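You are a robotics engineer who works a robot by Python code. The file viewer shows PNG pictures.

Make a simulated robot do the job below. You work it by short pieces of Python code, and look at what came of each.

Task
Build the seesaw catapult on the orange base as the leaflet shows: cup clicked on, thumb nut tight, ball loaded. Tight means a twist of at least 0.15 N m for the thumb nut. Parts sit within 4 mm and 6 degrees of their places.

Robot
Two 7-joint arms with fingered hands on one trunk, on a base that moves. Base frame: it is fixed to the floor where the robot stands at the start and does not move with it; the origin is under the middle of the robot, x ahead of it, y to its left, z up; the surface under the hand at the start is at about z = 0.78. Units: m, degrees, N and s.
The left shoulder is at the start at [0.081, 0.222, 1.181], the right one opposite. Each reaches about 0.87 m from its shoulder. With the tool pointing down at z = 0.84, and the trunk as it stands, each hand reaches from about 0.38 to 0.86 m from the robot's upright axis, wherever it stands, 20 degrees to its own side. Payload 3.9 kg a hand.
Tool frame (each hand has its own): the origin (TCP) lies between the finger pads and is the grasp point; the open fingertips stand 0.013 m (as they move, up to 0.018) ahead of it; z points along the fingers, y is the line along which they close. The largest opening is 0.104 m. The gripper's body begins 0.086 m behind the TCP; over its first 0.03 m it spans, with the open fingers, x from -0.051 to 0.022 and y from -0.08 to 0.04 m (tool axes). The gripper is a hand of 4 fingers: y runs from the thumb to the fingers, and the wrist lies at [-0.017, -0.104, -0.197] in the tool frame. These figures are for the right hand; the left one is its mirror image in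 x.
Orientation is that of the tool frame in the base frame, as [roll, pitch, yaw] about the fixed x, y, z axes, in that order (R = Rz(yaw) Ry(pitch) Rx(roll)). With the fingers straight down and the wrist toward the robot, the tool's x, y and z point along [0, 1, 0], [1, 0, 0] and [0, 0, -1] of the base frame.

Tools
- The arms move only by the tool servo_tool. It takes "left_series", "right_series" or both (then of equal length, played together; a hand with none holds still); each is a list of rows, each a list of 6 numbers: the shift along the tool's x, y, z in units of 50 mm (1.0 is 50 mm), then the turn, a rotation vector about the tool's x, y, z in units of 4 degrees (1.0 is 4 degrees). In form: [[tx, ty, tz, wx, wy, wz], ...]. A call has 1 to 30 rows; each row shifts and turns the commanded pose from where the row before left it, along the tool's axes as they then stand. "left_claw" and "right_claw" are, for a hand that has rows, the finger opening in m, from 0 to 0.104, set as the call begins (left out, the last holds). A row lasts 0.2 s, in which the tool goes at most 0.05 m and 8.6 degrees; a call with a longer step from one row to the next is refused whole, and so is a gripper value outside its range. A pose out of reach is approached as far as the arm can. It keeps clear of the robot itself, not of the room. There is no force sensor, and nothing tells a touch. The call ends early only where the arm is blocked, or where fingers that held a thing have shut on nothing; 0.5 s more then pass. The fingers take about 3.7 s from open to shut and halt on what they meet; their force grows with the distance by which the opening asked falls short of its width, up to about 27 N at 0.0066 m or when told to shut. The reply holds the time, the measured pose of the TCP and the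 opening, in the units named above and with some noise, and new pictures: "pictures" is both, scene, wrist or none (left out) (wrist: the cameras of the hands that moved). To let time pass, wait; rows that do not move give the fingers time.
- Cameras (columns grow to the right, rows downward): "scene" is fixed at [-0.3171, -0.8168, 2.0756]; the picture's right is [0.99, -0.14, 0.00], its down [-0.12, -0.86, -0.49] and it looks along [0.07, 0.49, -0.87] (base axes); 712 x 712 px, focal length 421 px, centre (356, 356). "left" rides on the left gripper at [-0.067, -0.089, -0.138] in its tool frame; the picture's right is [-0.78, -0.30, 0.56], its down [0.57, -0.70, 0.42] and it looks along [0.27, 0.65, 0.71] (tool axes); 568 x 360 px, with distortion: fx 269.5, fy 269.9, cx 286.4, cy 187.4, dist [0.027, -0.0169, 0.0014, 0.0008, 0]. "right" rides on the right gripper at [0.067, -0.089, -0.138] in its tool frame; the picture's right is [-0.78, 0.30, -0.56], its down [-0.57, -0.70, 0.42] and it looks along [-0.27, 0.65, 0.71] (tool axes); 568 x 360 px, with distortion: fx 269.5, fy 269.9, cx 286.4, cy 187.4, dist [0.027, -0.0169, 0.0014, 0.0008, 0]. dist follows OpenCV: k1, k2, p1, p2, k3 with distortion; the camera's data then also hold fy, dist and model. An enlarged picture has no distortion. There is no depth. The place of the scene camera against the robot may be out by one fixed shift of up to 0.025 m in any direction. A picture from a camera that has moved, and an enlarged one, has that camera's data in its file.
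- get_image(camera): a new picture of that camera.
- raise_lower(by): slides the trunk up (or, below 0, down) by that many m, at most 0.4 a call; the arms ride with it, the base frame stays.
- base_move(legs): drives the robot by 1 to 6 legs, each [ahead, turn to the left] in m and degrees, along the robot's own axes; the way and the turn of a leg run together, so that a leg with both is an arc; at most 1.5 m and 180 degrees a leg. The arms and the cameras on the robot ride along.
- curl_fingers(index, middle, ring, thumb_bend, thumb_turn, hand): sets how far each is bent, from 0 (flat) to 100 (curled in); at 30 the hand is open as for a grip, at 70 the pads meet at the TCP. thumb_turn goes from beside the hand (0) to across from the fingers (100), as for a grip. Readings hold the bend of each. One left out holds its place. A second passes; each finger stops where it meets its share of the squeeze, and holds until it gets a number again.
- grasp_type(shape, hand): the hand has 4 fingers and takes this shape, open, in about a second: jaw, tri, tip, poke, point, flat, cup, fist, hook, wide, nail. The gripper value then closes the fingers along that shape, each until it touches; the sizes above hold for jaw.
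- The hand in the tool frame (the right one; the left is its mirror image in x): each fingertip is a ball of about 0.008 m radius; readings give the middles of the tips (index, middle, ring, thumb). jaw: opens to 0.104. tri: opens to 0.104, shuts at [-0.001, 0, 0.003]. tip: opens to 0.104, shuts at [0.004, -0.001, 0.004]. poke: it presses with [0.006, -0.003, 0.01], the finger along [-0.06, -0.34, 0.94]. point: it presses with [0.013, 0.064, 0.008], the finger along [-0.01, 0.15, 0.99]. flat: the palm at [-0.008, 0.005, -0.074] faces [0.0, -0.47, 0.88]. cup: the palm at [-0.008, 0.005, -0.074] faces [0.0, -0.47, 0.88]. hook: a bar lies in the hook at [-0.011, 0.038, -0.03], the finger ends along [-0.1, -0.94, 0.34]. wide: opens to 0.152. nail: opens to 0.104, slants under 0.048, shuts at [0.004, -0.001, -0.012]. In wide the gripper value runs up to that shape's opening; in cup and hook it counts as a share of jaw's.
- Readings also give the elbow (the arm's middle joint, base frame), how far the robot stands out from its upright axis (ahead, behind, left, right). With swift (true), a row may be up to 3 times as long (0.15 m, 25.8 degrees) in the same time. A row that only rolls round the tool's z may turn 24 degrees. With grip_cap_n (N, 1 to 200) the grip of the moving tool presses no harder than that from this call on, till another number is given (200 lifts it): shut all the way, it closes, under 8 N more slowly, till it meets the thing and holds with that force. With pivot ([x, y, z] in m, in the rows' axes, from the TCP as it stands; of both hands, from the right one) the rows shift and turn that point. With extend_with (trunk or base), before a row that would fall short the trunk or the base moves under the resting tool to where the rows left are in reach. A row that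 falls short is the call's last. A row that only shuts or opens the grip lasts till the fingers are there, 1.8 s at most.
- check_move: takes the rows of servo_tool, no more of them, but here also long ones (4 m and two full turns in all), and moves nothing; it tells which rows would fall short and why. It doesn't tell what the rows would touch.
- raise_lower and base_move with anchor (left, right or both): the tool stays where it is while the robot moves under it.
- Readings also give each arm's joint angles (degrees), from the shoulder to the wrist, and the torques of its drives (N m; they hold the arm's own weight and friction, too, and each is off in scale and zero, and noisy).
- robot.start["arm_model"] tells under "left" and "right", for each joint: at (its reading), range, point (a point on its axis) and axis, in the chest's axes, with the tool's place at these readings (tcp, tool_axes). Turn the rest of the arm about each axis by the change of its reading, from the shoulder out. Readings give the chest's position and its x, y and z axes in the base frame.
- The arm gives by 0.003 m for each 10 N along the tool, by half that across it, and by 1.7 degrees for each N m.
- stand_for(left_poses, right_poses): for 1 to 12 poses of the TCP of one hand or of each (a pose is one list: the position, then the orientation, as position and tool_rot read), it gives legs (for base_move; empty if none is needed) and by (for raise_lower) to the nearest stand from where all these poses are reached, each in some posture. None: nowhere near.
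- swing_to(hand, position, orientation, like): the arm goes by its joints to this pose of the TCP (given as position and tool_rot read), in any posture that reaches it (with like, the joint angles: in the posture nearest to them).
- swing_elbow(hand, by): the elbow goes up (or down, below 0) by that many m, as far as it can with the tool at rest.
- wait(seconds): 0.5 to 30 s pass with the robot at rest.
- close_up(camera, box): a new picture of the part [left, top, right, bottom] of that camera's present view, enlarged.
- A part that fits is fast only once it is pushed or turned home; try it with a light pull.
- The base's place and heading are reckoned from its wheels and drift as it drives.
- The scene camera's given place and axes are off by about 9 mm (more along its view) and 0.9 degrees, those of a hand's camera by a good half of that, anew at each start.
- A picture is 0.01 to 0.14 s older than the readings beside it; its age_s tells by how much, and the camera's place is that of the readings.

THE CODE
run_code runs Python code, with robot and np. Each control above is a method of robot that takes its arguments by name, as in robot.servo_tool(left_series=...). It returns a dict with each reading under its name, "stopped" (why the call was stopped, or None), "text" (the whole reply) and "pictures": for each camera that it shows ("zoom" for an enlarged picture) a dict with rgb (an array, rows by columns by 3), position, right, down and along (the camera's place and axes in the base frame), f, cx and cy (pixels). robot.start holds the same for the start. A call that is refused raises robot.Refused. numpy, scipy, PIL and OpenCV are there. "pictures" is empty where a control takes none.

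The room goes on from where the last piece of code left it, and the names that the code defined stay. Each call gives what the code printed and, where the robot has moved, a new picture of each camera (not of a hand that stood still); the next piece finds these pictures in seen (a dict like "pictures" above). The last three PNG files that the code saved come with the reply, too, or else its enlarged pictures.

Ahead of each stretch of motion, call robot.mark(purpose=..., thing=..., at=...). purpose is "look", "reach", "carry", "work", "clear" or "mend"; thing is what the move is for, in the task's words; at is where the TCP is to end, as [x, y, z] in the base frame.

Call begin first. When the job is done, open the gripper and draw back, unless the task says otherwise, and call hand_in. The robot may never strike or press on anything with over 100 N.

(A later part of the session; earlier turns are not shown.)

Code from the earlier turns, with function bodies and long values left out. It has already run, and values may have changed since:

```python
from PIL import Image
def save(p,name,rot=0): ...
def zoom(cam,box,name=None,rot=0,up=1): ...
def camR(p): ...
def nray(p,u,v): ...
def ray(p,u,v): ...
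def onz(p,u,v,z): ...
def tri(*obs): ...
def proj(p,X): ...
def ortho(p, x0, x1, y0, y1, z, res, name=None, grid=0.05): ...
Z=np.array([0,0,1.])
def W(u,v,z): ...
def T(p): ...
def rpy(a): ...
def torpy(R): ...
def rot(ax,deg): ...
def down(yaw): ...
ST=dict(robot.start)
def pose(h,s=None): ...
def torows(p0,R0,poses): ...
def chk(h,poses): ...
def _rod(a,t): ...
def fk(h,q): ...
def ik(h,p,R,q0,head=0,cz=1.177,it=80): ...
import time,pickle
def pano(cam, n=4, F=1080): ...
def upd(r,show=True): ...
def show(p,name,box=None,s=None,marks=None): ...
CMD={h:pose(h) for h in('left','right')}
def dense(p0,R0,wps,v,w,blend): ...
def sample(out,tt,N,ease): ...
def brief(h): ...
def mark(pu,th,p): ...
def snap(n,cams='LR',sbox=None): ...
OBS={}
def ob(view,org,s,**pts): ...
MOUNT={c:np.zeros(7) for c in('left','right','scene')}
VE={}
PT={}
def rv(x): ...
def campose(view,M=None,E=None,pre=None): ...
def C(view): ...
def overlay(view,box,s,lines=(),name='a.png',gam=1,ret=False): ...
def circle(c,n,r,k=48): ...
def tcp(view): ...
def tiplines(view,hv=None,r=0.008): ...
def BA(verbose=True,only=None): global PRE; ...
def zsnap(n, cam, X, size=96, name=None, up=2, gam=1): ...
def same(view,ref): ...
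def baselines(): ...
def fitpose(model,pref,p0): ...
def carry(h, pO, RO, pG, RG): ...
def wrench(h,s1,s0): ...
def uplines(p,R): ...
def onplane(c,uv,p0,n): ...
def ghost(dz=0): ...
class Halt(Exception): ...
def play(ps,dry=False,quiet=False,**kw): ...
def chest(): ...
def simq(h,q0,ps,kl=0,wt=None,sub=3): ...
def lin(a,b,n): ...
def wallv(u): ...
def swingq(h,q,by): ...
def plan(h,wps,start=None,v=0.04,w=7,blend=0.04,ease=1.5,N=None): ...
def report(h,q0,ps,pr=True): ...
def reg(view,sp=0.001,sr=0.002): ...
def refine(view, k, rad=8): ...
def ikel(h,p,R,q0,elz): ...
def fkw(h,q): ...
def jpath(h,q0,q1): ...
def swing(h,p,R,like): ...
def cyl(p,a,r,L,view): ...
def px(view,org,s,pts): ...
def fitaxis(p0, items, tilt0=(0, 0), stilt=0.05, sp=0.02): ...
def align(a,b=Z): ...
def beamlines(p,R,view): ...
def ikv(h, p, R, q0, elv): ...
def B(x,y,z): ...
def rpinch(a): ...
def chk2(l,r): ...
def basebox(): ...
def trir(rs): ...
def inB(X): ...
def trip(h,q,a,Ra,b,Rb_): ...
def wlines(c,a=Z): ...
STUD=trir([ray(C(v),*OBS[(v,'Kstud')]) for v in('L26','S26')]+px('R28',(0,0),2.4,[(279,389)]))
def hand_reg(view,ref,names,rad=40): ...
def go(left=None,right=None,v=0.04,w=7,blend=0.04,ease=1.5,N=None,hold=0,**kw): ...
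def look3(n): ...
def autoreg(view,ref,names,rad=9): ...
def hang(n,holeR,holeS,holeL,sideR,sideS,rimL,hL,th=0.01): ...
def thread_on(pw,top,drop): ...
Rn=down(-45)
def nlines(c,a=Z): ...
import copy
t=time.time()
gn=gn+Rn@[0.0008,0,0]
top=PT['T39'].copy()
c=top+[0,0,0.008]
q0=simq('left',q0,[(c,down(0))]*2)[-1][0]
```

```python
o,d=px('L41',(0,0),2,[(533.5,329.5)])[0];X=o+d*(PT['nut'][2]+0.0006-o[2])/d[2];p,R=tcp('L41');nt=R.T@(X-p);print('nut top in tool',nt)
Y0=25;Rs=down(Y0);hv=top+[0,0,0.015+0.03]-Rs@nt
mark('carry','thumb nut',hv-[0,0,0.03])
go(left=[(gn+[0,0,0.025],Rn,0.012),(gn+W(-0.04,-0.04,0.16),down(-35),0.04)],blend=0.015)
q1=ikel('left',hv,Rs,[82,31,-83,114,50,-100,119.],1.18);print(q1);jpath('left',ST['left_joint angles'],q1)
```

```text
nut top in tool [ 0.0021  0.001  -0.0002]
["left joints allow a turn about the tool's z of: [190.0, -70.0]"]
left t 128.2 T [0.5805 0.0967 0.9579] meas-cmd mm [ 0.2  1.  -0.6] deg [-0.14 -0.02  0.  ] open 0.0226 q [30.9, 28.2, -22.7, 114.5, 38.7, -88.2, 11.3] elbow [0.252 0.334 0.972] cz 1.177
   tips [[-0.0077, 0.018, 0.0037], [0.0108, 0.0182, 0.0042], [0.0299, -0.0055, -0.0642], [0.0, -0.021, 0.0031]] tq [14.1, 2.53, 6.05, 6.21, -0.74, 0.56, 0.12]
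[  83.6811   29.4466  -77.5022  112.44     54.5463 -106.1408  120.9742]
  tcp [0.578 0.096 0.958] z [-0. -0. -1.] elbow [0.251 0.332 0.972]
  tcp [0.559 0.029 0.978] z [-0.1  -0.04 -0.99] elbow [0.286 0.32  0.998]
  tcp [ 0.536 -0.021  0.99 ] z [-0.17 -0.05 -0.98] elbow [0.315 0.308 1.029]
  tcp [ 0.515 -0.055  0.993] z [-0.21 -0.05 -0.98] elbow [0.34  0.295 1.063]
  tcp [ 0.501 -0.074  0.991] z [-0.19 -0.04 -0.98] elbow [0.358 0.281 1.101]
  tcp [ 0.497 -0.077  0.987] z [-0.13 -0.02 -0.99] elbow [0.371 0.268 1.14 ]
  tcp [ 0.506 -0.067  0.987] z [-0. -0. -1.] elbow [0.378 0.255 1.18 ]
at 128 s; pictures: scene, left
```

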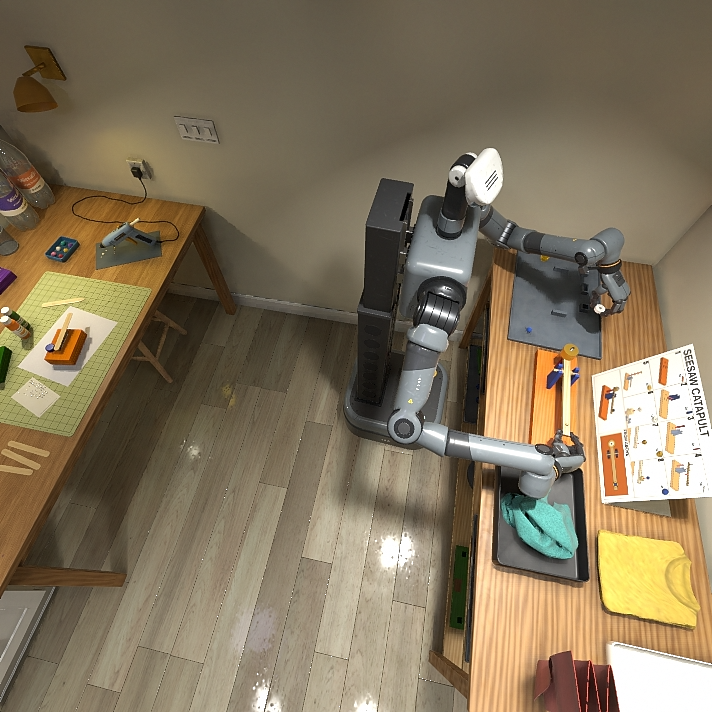

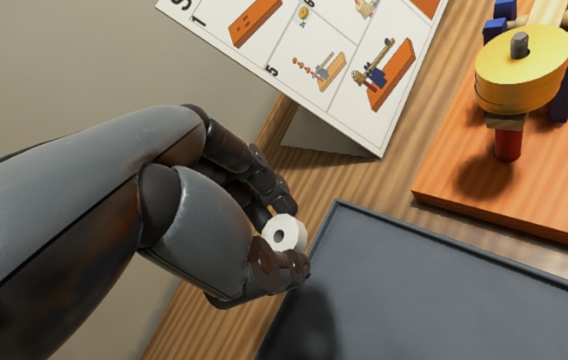

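```python
swing('left',hv,Rs,q1)
go(left=[(hv-[0,0,0.0255],Rs,0.012)])
look3('42')
overlay('L42',[0,0,568,357],2,[],'a.png',0.8);overlay('R42',[0,0,330,280],3,[],'b.png',0.8);overlay('S42',[340,60,560,260],4,[],'c.png',0.8)
```

```text
left t 130.8 T [ 0.5055 -0.0656  0.9869] meas-cmd mm [-0.   1.2 -0.4] deg [0. 0. 0.] open 0.0226 q [86.3, 30.4, -79.5, 112.9, 56.9, -104.2, 122.4] elbow [0.378 0.259 1.195] cz 1.1773
   tips [[-0.0077, 0.018, 0.0037], [0.0108, 0.0182, 0.0042], [0.0299, -0.0055, -0.0642], [0.0, -0.021, 0.0031]] tq [14.7, 3.38, 10.01, 0.39, -1.37, -0.37, 0.05]
["left joints allow a turn about the tool's z of: [270.0, -60.0]"]
left t 132.1 T [ 0.5049 -0.0669  0.9615] meas-cmd mm [-0.7 -0.2 -0.3] deg [-0.09 -0.04 -0.2 ] open 0.0226 q [88.3, 30.4, -84.6, 112.7, 57.4, -99.9, 125.1] elbow [0.377 0.252 1.198] cz 1.1732
   tips [[-0.0077, 0.018, 0.0037], [0.0108, 0.0182, 0.0042], [0.0299, -0.0055, -0.0642], [0.0, -0.021, 0.0031]] tq [13.79, 3.97, 10.01, -0.18, -1.32, -0.35, 0.05]
reg R42 [-0.1 -0.  -0.1  0.6 -0.8  0.8] res [-0.   0.5 -0.3 -0.5  0.1 -0.   0.1  0. ]
at 132 s; pictures: scene, left, a.png, b.png, c.png
```

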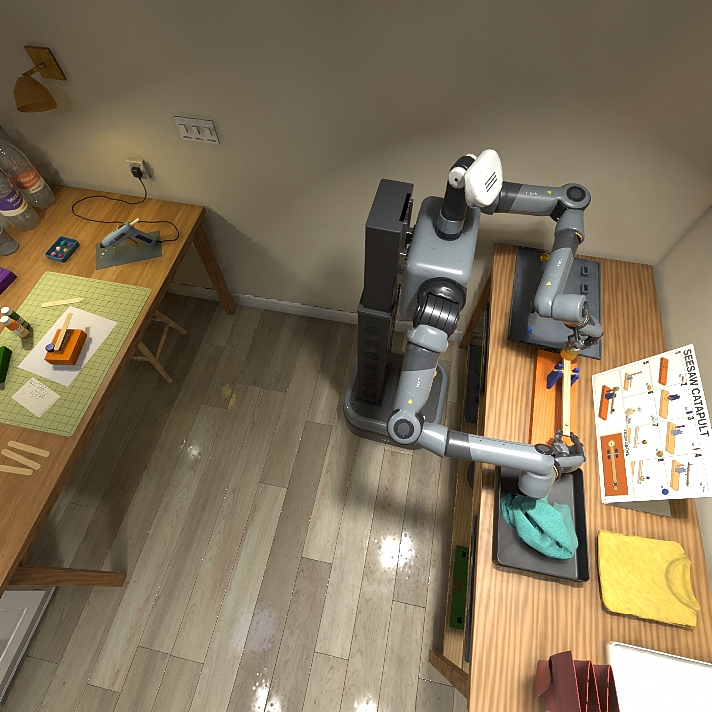

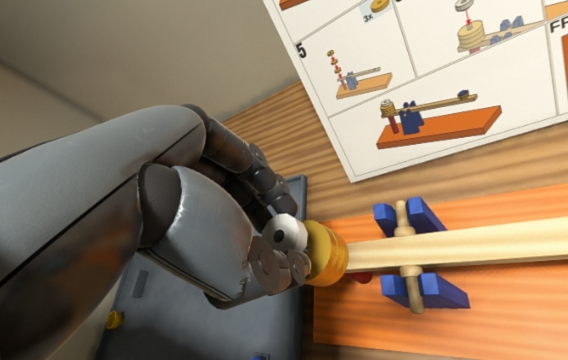

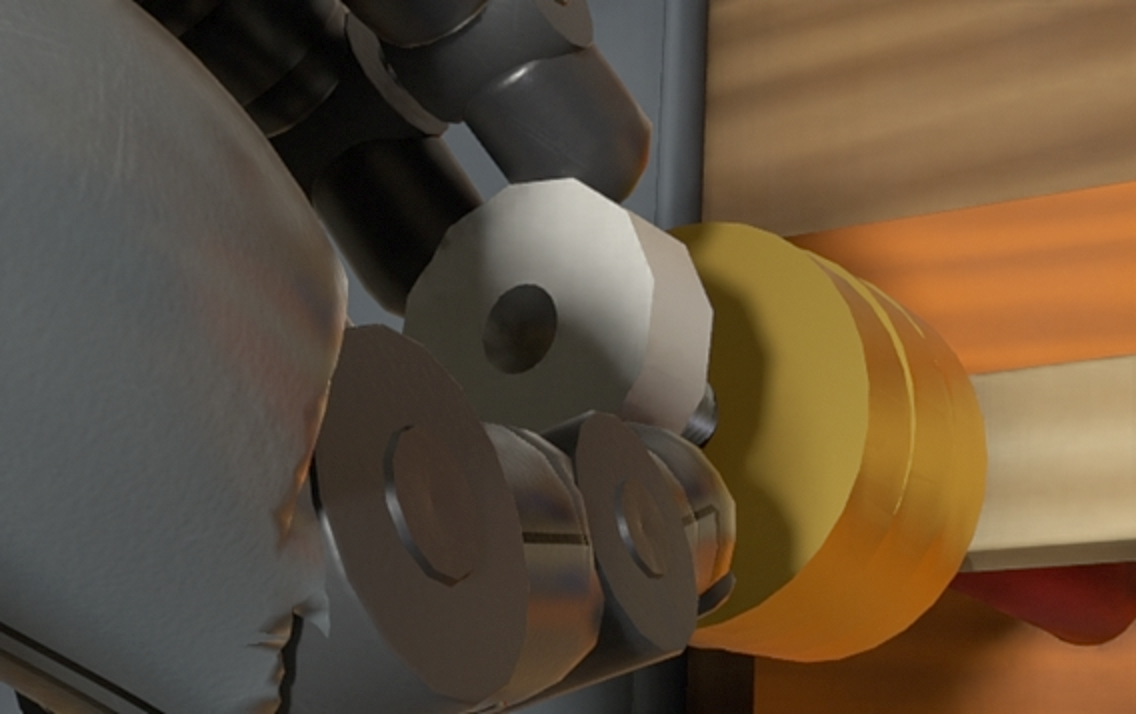

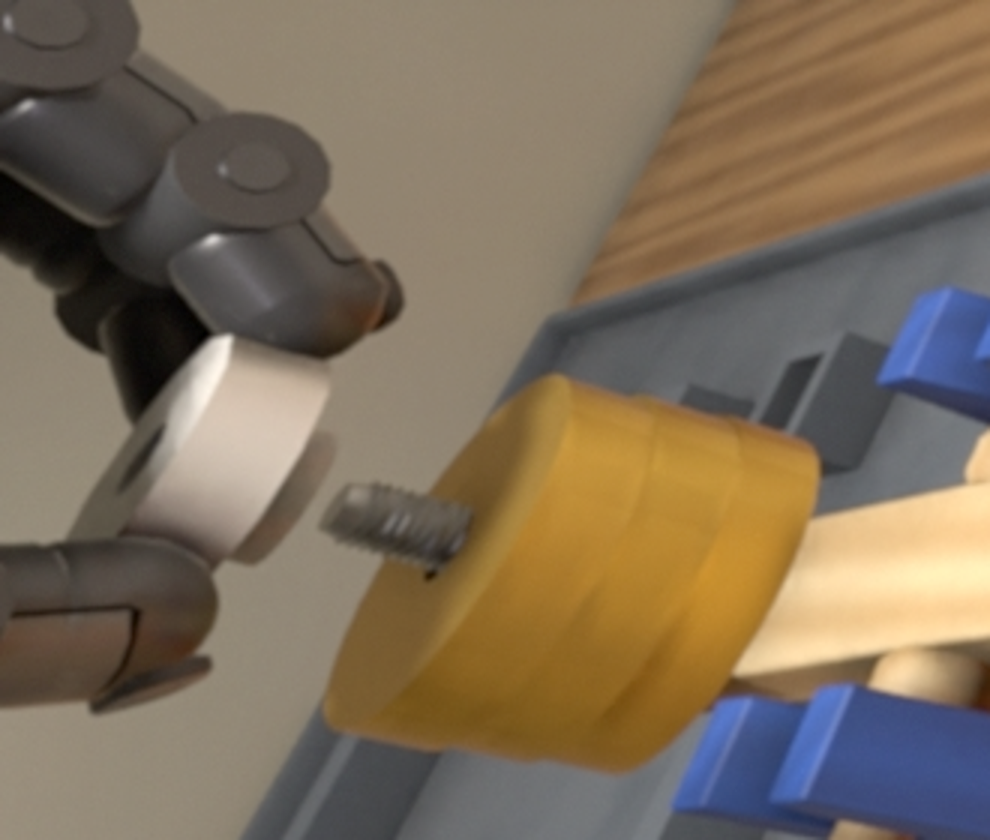

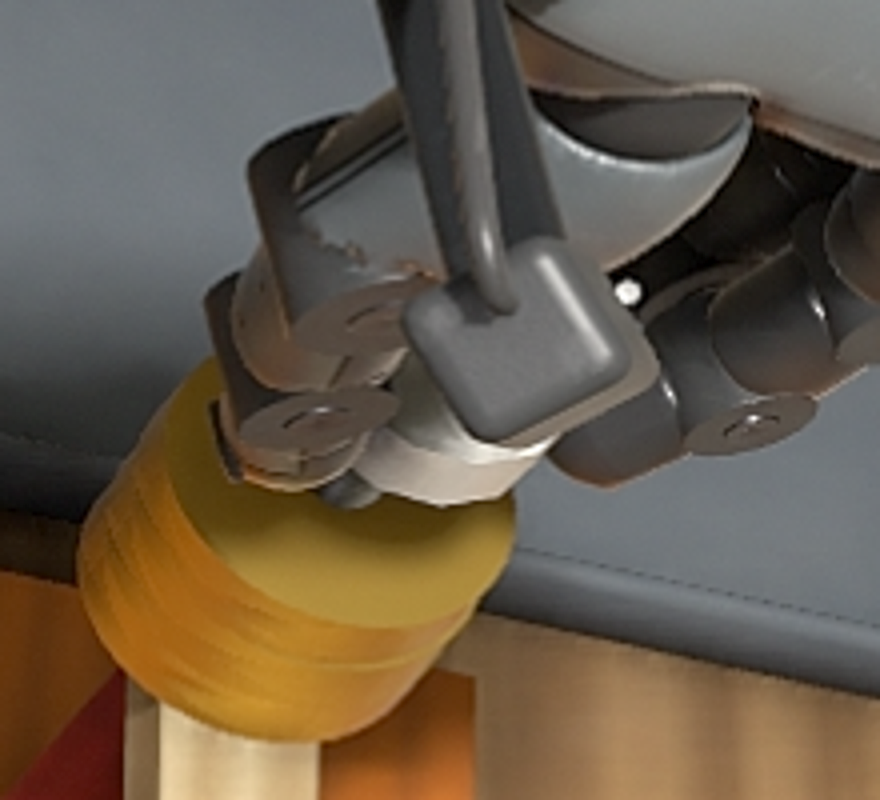

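```python
snap('42p','L')
def montage(view,names,r=30,s=5,gam=0.7,name='a.png'):
    ims=[];org={}
    for k in names:
        u,v=proj(C(view),PT[k])[0];org[k]=(int(u)-r,int(v)-r);ims.append(overlay(view,[org[k][0],org[k][1],org[k][0]+2*r,org[k][1]+2*r],s,[PT[k][None]],gam=gam,ret=True))
    Image.fromarray(np.hstack(ims)).save(name);return (view,names,org,r,s)
def clicks(m,pts):
    view,names,org,r,s=m
    for i,(k,uv) in enumerate(zip(names,pts)):
        if uv is not None: ob(view,org[k],s,**{k:(uv[0]-i*2*r*s,uv[1])})
    reg(view)
m=montage('L42p',['lfi','faBL','Nnrs','bnl'])
```

```text
at 132 s; pictures: L.png, a.png
```

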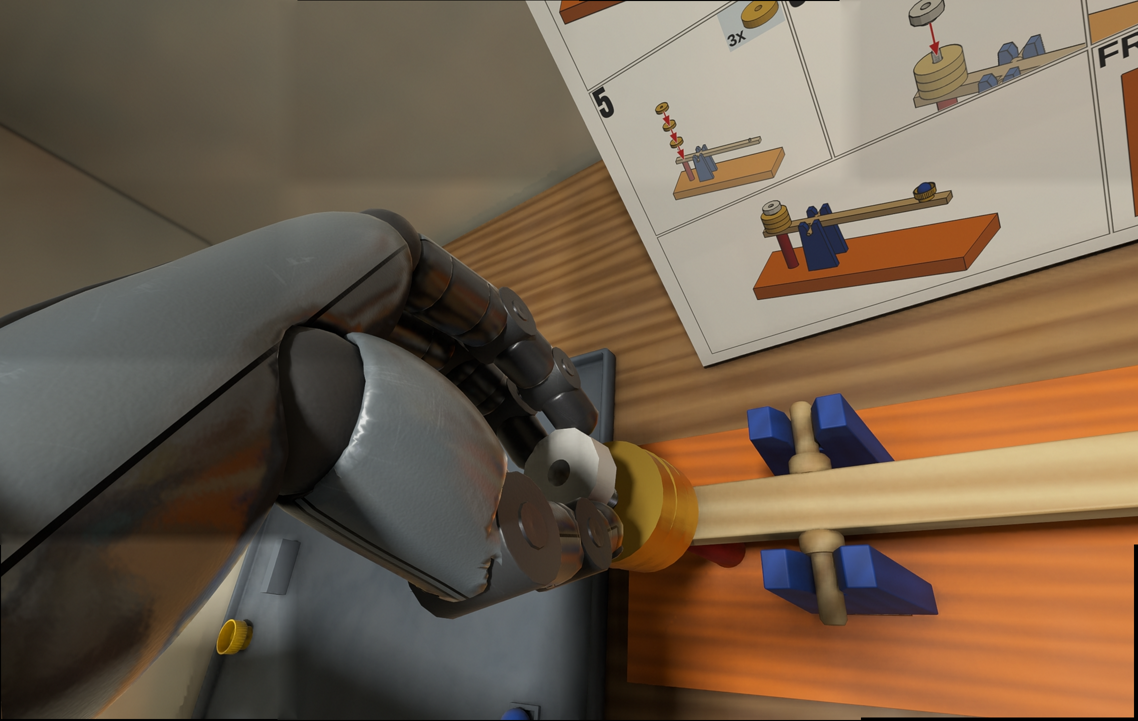

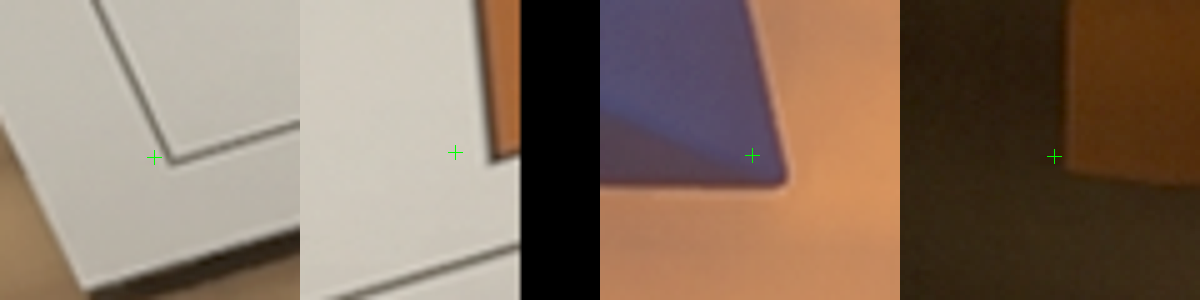

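```python
clicks(m,[(173,163),(494,160),None,(1067,170)]);VE['L42']=VE['L42p'].copy()
pn,an=fitaxis(top+[0,0,0.004],[('pt',px('R42',(0,0),3,[(141,459)])+px('L42',(0,0),2,[(520,328.5)]),0.015,0),
('rim',px('L42',(0,0),2,[(573,178),(626,209),(654,282),(510,184),(451,226),(411,290),(647,368)])+px('R42',(0,0),3,[(222,334)]),0.015,0.015),
('rim',px('L42',(0,0),2,[(686,245),(713,313),(708,385)])+px('R42',(0,0),3,[(331,372),(270,490)]),0.0045,0.0149)],stilt=0.05)
st=trir(px('R42',(0,0),3,[(333,506)])+[(top,Z)]);print(T(st),T(top))
sb,sa=fitaxis(top-[0,0,0.013],[('pt',px('R42',(0,0),3,[(333,506)]),0.013,0),('side',px('R42',(0,0),3,[(385,485),(450,503),(360,548),(420,567)]),0,0.0038),('rim',px('L42',(0,0),2,[(717,410),(703,441)]),0,0.004)],stilt=0.006,sp=0.002)
top2=sb+sa*0.013;print(T(top2),'offset',T(pn-top2)*1000)
overlay('L42',[150,60,500,340],3,nlines(pn+an*0.015,an)+cyl(sb,sa,0.004,0.013,'L42'),'a.png',0.8)
overlay('R42',[0,90,200,220],5,nlines(pn+an*0.015,an)+[circle(pn,an,0.008)]+cyl(sb,sa,0.004,0.013,'R42'),'b.png',0.8)
```

```text
reg L42p [ 0.5  0.8  0.1  0.5 -0.9  1.3] res [-0.4  0.   0.   0.   0.2 -0.1]
p [ 0.5049 -0.0669  0.9474] axis deg [-1.09  1.56] res mm [-0.32  0.18 -0.16 -0.02 -0.01 -0.01 -0.03  0.1   0.01  0.    0.02  0.06  0.3  -0.18 -0.   -0.14 -0.11  0.01 -0.48] sd [ 0.28  0.21  0.2  15.35 14.  ]
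  miss mm [0.08, 0.08]
[ 0.5056 -0.0645  0.9426] [ 0.5056 -0.0645  0.9424]
p [ 0.5056 -0.0648  0.9296] axis deg [ 0.06 -0.01] res mm [ 0.02 -0.03 -0.05 -0.09 -0.05 -0.28  0.04 -0.08  0.15] sd [0.17 0.25 0.25 5.85 5.94]
[ 0.5056 -0.0648  0.9426] offset [-0.6594 -2.0741  4.8122]
at 132 s; pictures: a.png, b.png
```

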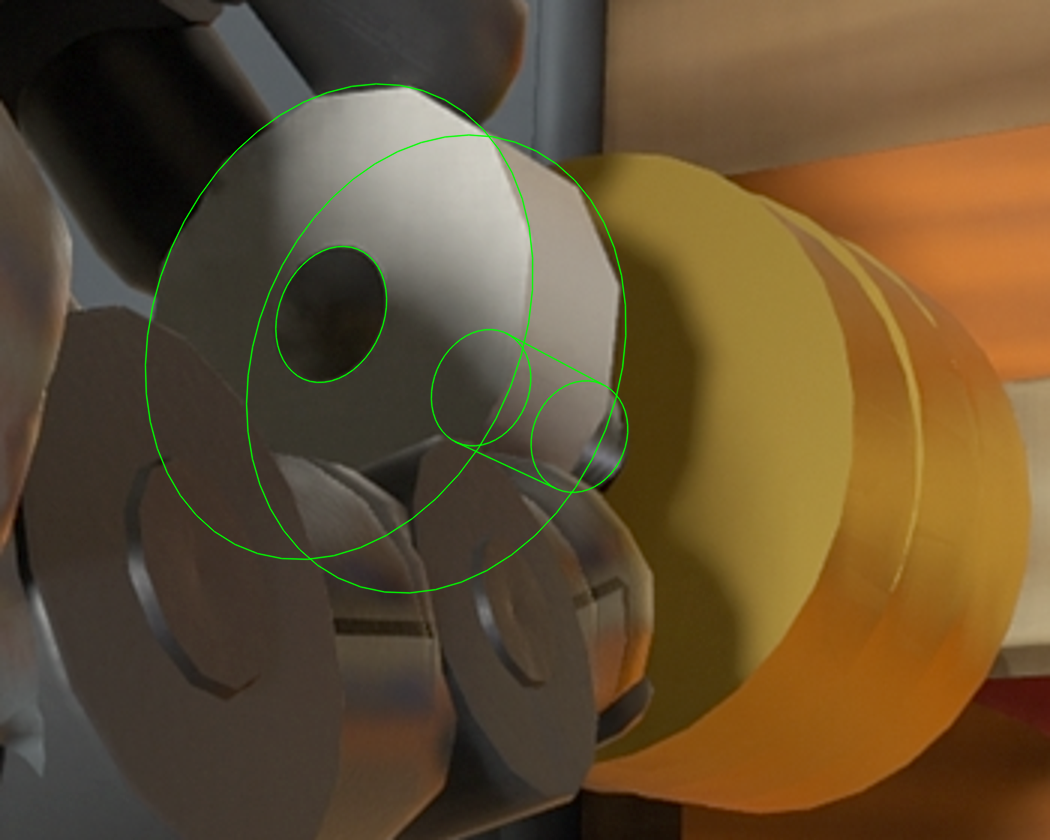

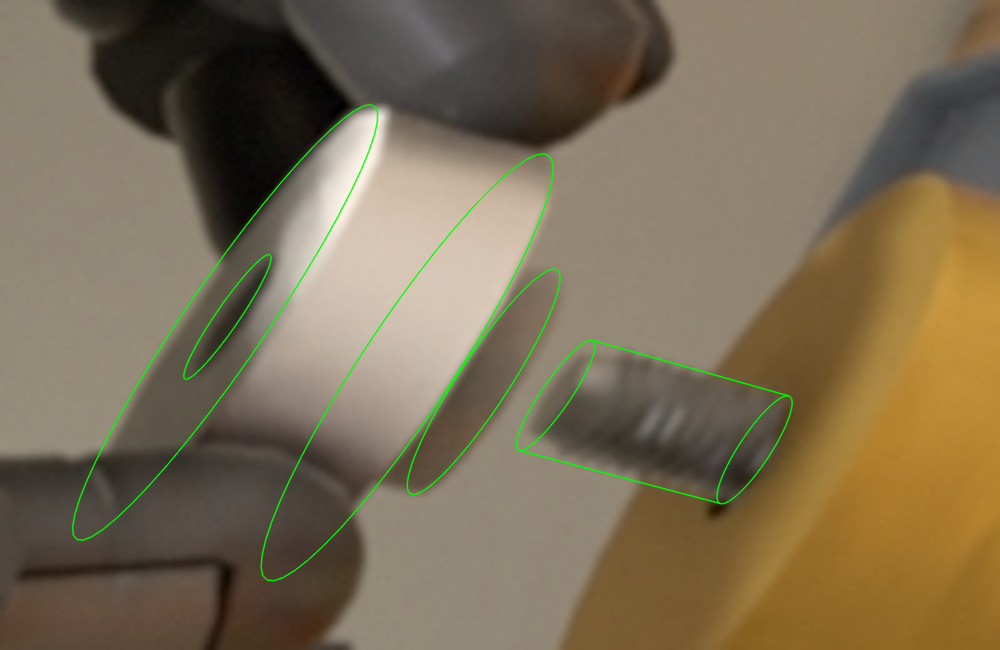

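```python
top=top2.copy();a2=(an+Z)/np.linalg.norm(an+Z)
p1,R1=carry('left',pn+(an-a2)*0.012,np.eye(3),top,align(a2));s0=dict(ST)
mark('carry','thumb nut',p1-Z*0.0025)
go(left=[(p1+Z*0.002,R1,0.003),(p1-Z*0.003,R1,0.002)],blend=0.001);print(wrench('left',ST,s0))
def nutview(n,dz,name='b.png'):
    zsnap('R'+n,'right',B(0,0.03,0),200);same('R'+n,'R42');autoreg('R'+n,'R29',['lfi','lfo','Nnrs','Nfrs'])
    c=top+Z*dz
    overlay('R'+n,[10,90,250,250],5,nlines(c+Z*0.015)+[circle(c,Z,0.008)],name,0.8)
nutview('43',-0.003)
zsnap('L43','left',STUD+[0,0,0.01],170);overlay('L43',[150,60,500,340],2,[],'a.png',0.8)
```

```text
["left joints allow a turn about the tool's z of: [270.0, -60.0]"]
left t 133.4 T [ 0.5064 -0.0653  0.9532] meas-cmd mm [-0.1 -0.3 -0.7] deg [-0.22  0.16 -0.1 ] open 0.0226 q [87.8, 30.0, -85.1, 111.9, 57.4, -99.7, 124.5] elbow [0.38  0.253 1.195] cz 1.1732
   tips [[-0.0077, 0.018, 0.0037], [0.0108, 0.0182, 0.0042], [0.0299, -0.0055, -0.0642], [0.0, -0.021, 0.0031]] tq [14.54, 4.37, 9.45, 0.35, -1.35, -0.38, 0.15]
(array([0.1, 0.1, 0. ]), array([ 0.75,  0.4 , -0.56,  0.53, -0.03, -0.03,  0.1 ]))
reg R43 [-0.2 -0.1 -0.   1.  -1.1  1.2] res [-0.1  0.4 -0.2 -0.4 -0.1  0.3  0.2 -0.3]
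at 133 s; pictures: scene, left, b.png, a.png
```

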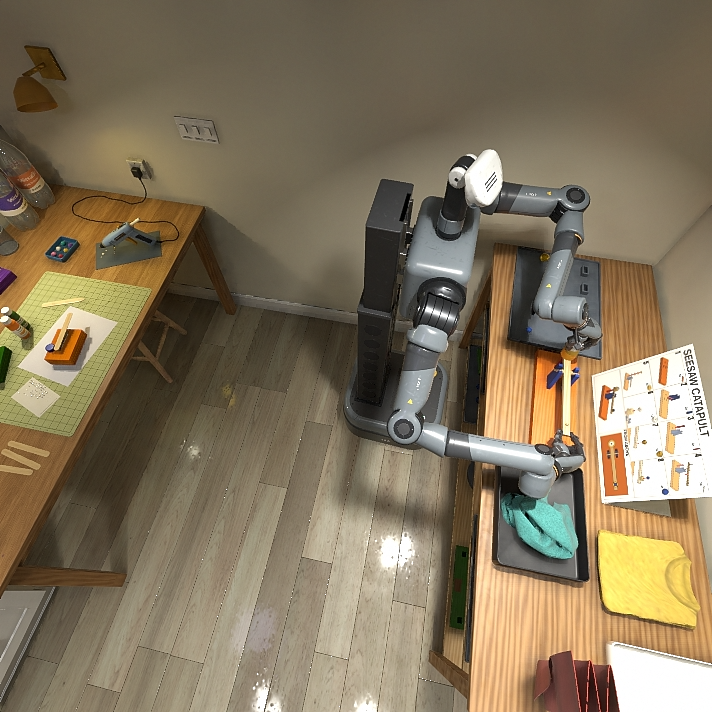

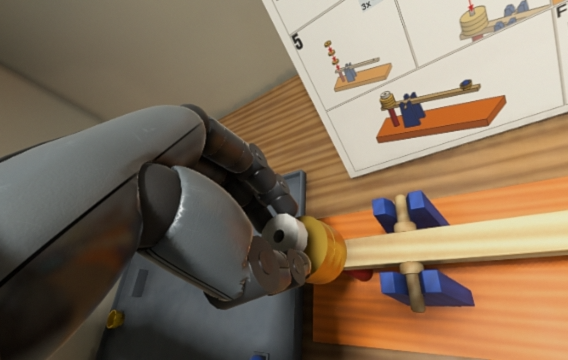

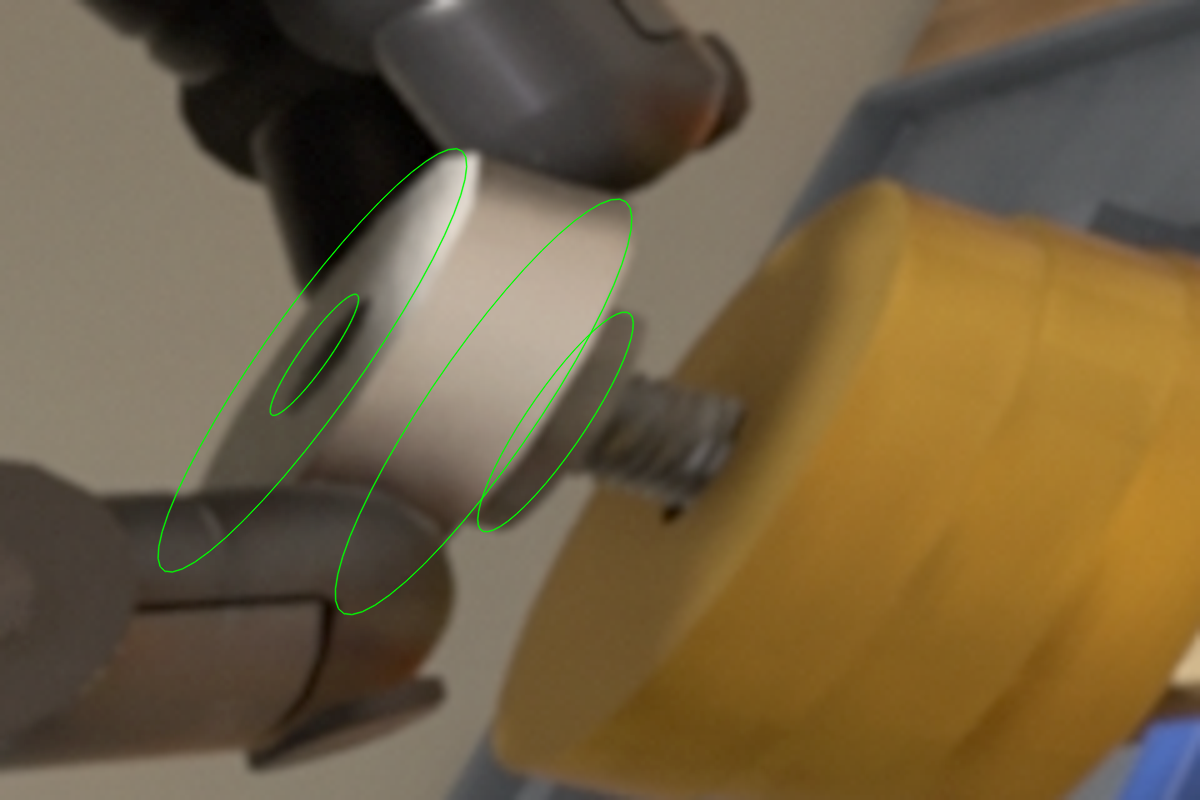

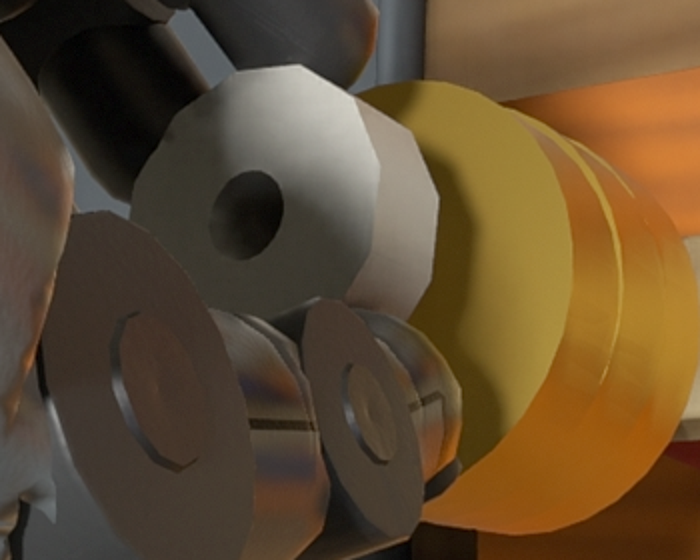

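```python
mark('work','thumb nut',p1-Z*0.006)
go(left=[(p1-Z*0.006,R1,0.002)],ease=0.5);print(wrench('left',ST,s0))
nutview('44',-0.006)
```

```text
["left joints allow a turn about the tool's z of: [270.0, -60.0]"]
left t 134.4 T [ 0.5074 -0.0649  0.9507] meas-cmd mm [ 0.9  0.1 -0.2] deg [-0.22  0.16 -0.1 ] open 0.0218 q [87.6, 30.0, -85.3, 111.8, 57.1, -99.5, 124.6] elbow [0.382 0.253 1.191] cz 1.1732
   tips [[-0.0083, 0.0182, 0.0033], [0.0108, 0.0182, 0.0042], [0.0299, -0.0055, -0.0642], [0.0011, -0.0206, 0.0026]] tq [14.23, 4.18, 9.09, 0.24, -1.25, -0.59, 0.1]
(array([-0.1,  1. , -0.1]), array([ 0.44,  0.21, -0.92,  0.42,  0.07, -0.24,  0.05]))
reg R44 [-0.2 -0.  -0.   0.9 -1.1  1.2] res [-0.1  0.5 -0.2 -0.5 -0.1  0.2  0.2 -0.2]
at 134 s; pictures: scene, b.png
```

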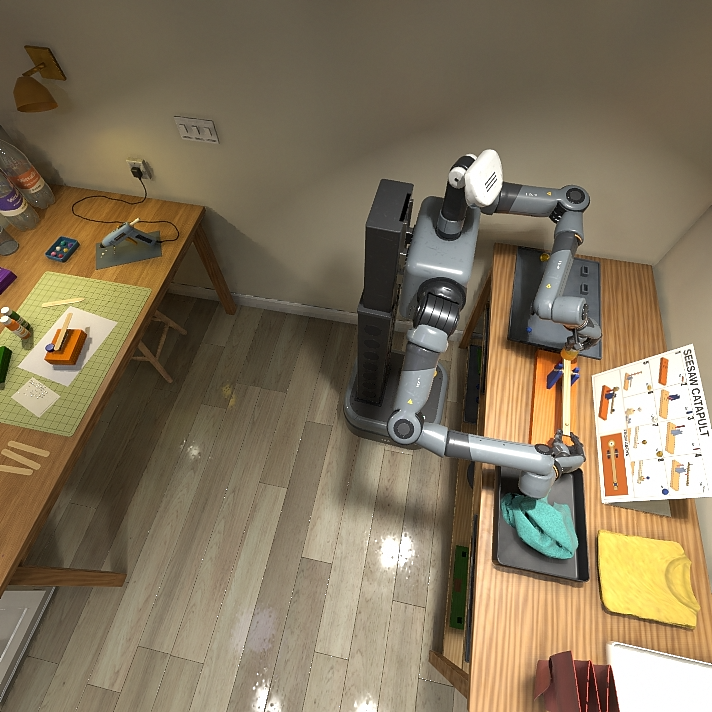

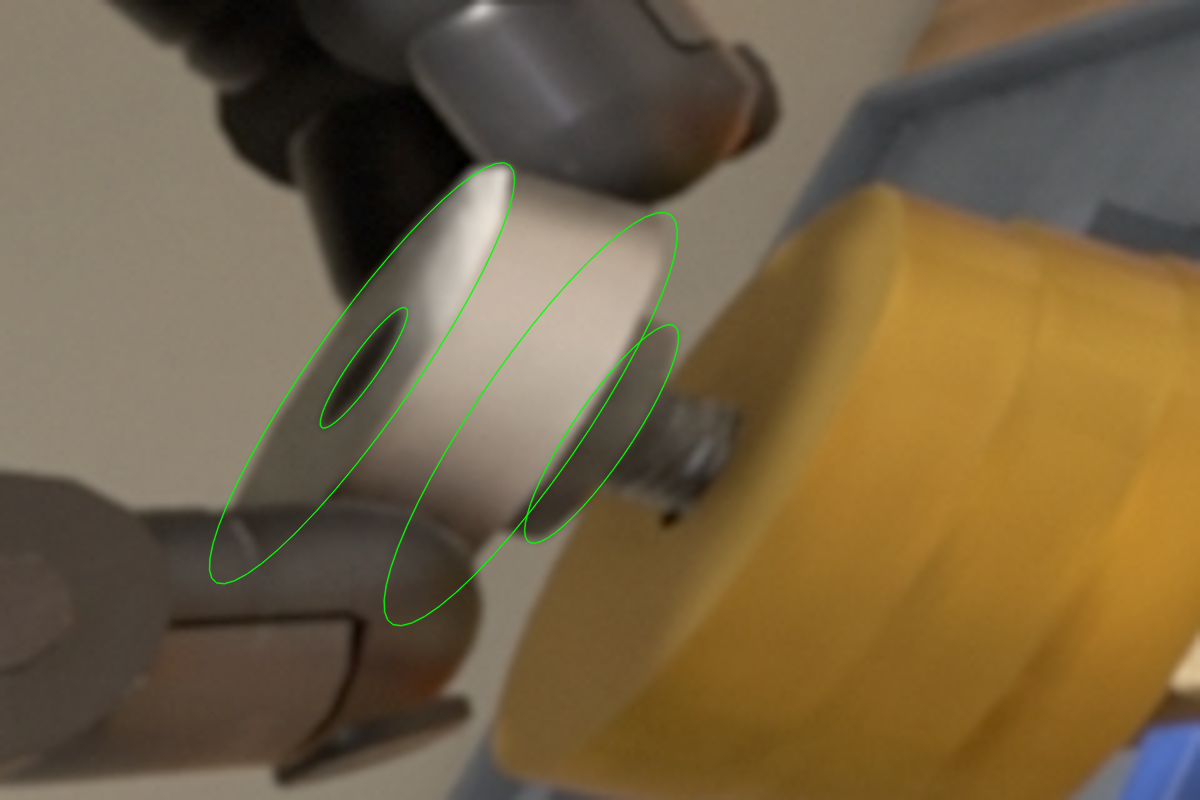

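```python
go(left=[(p1-Z*0.008,R1,0.002)],ease=0.5);print(wrench('left',ST,s0))
nutview('45',-0.008)
```

```text
["left joints allow a turn about the tool's z of: [270.0, -60.0]"]
left t 135.1 T [ 0.5064 -0.0643  0.9487] meas-cmd mm [-0.1  0.8 -0.2] deg [-0.22  0.16 -0.2 ] open 0.0241 q [87.4, 30.0, -85.6, 111.8, 56.8, -99.4, 124.7] elbow [0.383 0.25  1.194] cz 1.1732
   tips [[-0.0083, 0.0182, 0.0033], [0.0108, 0.0182, 0.0042], [0.0299, -0.0055, -0.0642], [-0.0001, -0.0206, 0.0039]] tq [14.75, 4.88, 9.74, 0.42, -1.31, -0.63, 0.09]
(array([-0.8,  1.1,  1.3]), array([ 0.96,  0.91, -0.27,  0.6 ,  0.01, -0.28,  0.04]))
reg R45 [-0.   0.  -0.1  1.  -1.2  1.5] res [-0.   0.5 -0.3 -0.4  0.1  0.1  0.1 -0.1]
at 135 s; pictures: scene, b.png
```

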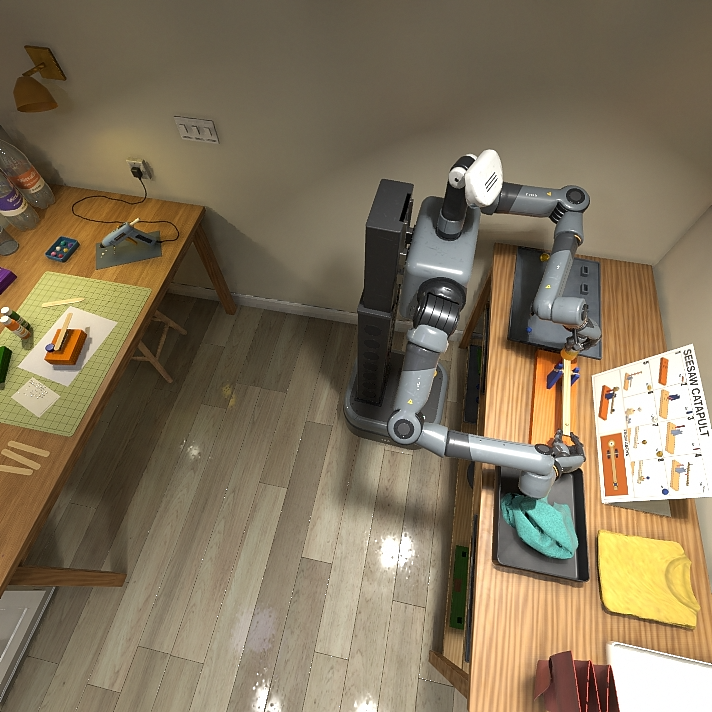

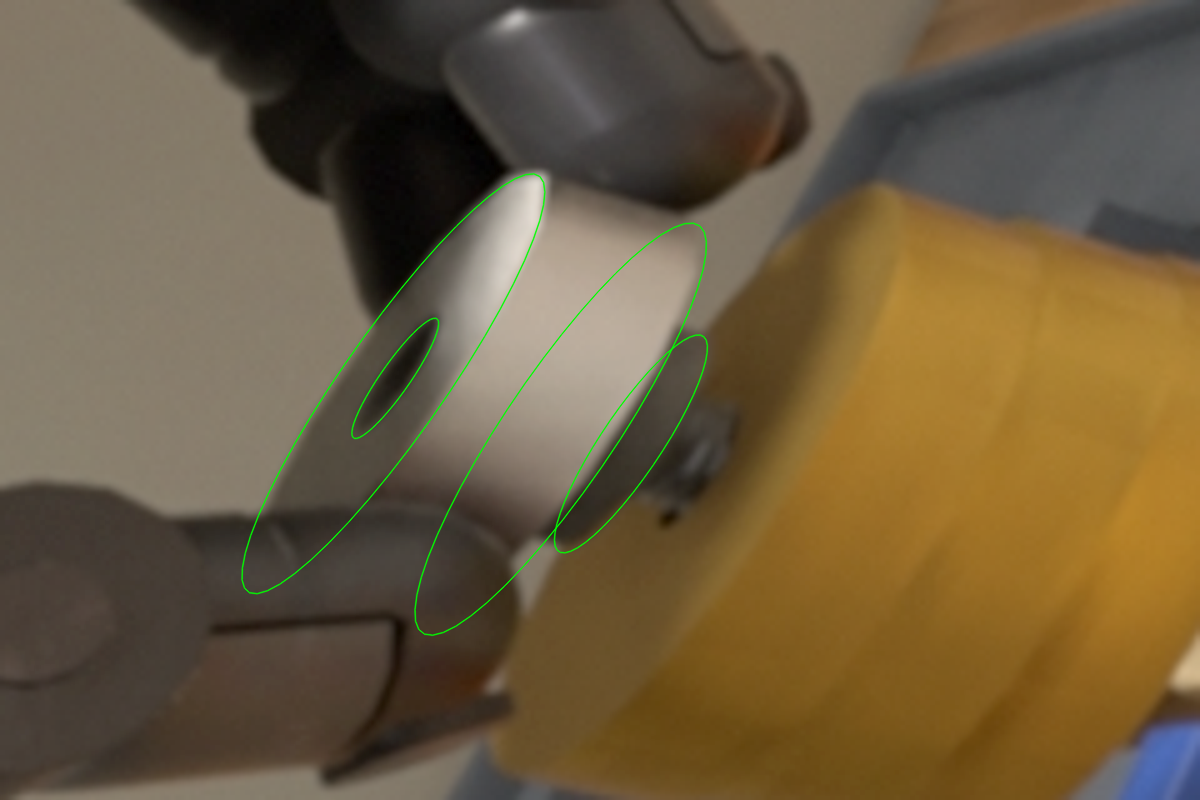

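```python
import inspect
brief('left');brief('right')
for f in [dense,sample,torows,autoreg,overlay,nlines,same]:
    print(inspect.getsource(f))
nutview('46',-0.008)
snap('46','L',[330,330,560,560])
print(T(top),T(p1),T(CMD['left'][0]))
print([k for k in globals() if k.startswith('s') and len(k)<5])
```

```text
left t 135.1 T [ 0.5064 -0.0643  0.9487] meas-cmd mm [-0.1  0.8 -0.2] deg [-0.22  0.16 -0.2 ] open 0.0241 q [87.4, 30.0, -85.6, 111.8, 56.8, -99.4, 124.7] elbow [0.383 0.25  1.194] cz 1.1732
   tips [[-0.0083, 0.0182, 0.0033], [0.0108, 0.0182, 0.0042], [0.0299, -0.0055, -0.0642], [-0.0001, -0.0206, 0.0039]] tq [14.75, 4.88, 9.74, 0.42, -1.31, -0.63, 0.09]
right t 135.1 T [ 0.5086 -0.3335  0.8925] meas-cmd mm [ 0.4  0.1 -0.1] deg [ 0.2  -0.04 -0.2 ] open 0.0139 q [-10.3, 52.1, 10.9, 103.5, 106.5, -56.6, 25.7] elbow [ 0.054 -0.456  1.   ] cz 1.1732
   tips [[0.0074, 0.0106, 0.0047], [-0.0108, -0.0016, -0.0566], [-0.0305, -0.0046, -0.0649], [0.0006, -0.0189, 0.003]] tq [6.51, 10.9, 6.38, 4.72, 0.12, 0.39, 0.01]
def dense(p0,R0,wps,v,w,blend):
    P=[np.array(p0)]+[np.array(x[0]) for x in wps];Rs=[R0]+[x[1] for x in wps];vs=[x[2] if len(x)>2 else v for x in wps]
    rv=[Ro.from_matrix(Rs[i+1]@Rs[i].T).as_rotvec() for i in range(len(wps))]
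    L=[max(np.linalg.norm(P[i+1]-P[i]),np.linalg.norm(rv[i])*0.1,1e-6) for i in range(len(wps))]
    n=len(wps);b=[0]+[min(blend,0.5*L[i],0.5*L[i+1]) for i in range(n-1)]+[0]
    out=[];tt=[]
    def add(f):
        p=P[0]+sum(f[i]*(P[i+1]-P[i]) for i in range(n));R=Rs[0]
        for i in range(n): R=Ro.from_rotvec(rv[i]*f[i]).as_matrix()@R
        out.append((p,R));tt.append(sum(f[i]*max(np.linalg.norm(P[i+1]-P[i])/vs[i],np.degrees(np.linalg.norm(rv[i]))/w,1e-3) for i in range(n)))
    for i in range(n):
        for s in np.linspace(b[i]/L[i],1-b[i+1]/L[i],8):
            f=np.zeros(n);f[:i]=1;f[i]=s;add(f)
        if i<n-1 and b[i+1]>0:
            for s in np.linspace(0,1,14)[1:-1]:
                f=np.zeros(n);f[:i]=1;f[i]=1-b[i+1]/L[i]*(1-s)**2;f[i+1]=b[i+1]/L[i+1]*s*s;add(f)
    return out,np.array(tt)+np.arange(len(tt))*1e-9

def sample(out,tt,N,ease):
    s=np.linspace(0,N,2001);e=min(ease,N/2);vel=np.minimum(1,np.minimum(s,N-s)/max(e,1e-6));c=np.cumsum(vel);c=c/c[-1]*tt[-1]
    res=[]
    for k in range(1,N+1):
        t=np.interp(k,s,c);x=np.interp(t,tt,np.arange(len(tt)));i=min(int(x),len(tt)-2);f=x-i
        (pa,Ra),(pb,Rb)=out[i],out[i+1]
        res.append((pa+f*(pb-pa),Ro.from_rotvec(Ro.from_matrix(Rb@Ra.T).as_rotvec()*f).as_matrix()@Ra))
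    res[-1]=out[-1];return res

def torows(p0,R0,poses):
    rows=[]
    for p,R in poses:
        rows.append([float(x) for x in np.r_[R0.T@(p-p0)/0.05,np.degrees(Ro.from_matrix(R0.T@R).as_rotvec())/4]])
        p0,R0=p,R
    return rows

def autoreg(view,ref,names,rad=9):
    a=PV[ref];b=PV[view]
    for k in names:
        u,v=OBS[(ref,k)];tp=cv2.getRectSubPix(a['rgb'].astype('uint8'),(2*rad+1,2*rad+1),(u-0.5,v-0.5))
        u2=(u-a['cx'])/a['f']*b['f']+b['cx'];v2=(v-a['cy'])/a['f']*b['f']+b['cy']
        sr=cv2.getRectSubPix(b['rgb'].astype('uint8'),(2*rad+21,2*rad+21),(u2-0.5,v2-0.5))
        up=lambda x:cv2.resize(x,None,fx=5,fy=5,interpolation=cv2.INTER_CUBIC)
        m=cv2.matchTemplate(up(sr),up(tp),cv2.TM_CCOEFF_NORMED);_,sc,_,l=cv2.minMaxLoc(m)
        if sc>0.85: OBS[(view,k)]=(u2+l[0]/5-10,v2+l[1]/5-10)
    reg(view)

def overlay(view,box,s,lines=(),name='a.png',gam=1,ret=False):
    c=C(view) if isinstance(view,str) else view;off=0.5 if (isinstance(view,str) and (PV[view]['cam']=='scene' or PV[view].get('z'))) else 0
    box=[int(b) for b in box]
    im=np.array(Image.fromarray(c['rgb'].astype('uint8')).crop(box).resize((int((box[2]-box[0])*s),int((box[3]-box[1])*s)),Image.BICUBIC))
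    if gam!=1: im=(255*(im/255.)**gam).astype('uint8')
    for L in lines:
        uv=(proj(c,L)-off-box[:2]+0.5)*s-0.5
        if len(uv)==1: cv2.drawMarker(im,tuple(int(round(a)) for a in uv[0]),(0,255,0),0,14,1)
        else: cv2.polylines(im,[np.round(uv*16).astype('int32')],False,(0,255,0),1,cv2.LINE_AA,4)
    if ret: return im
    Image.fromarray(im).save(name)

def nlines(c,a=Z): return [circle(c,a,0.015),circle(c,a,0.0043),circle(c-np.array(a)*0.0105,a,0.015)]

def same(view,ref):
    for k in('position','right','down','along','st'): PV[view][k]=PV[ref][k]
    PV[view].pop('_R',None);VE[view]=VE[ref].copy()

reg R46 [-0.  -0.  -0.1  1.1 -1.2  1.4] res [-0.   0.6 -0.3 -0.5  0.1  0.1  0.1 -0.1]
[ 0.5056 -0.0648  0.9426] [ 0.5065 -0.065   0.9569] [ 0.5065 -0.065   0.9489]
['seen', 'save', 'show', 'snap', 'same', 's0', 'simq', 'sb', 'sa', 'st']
at 135 s; pictures: b.png, L.png, S.png
```

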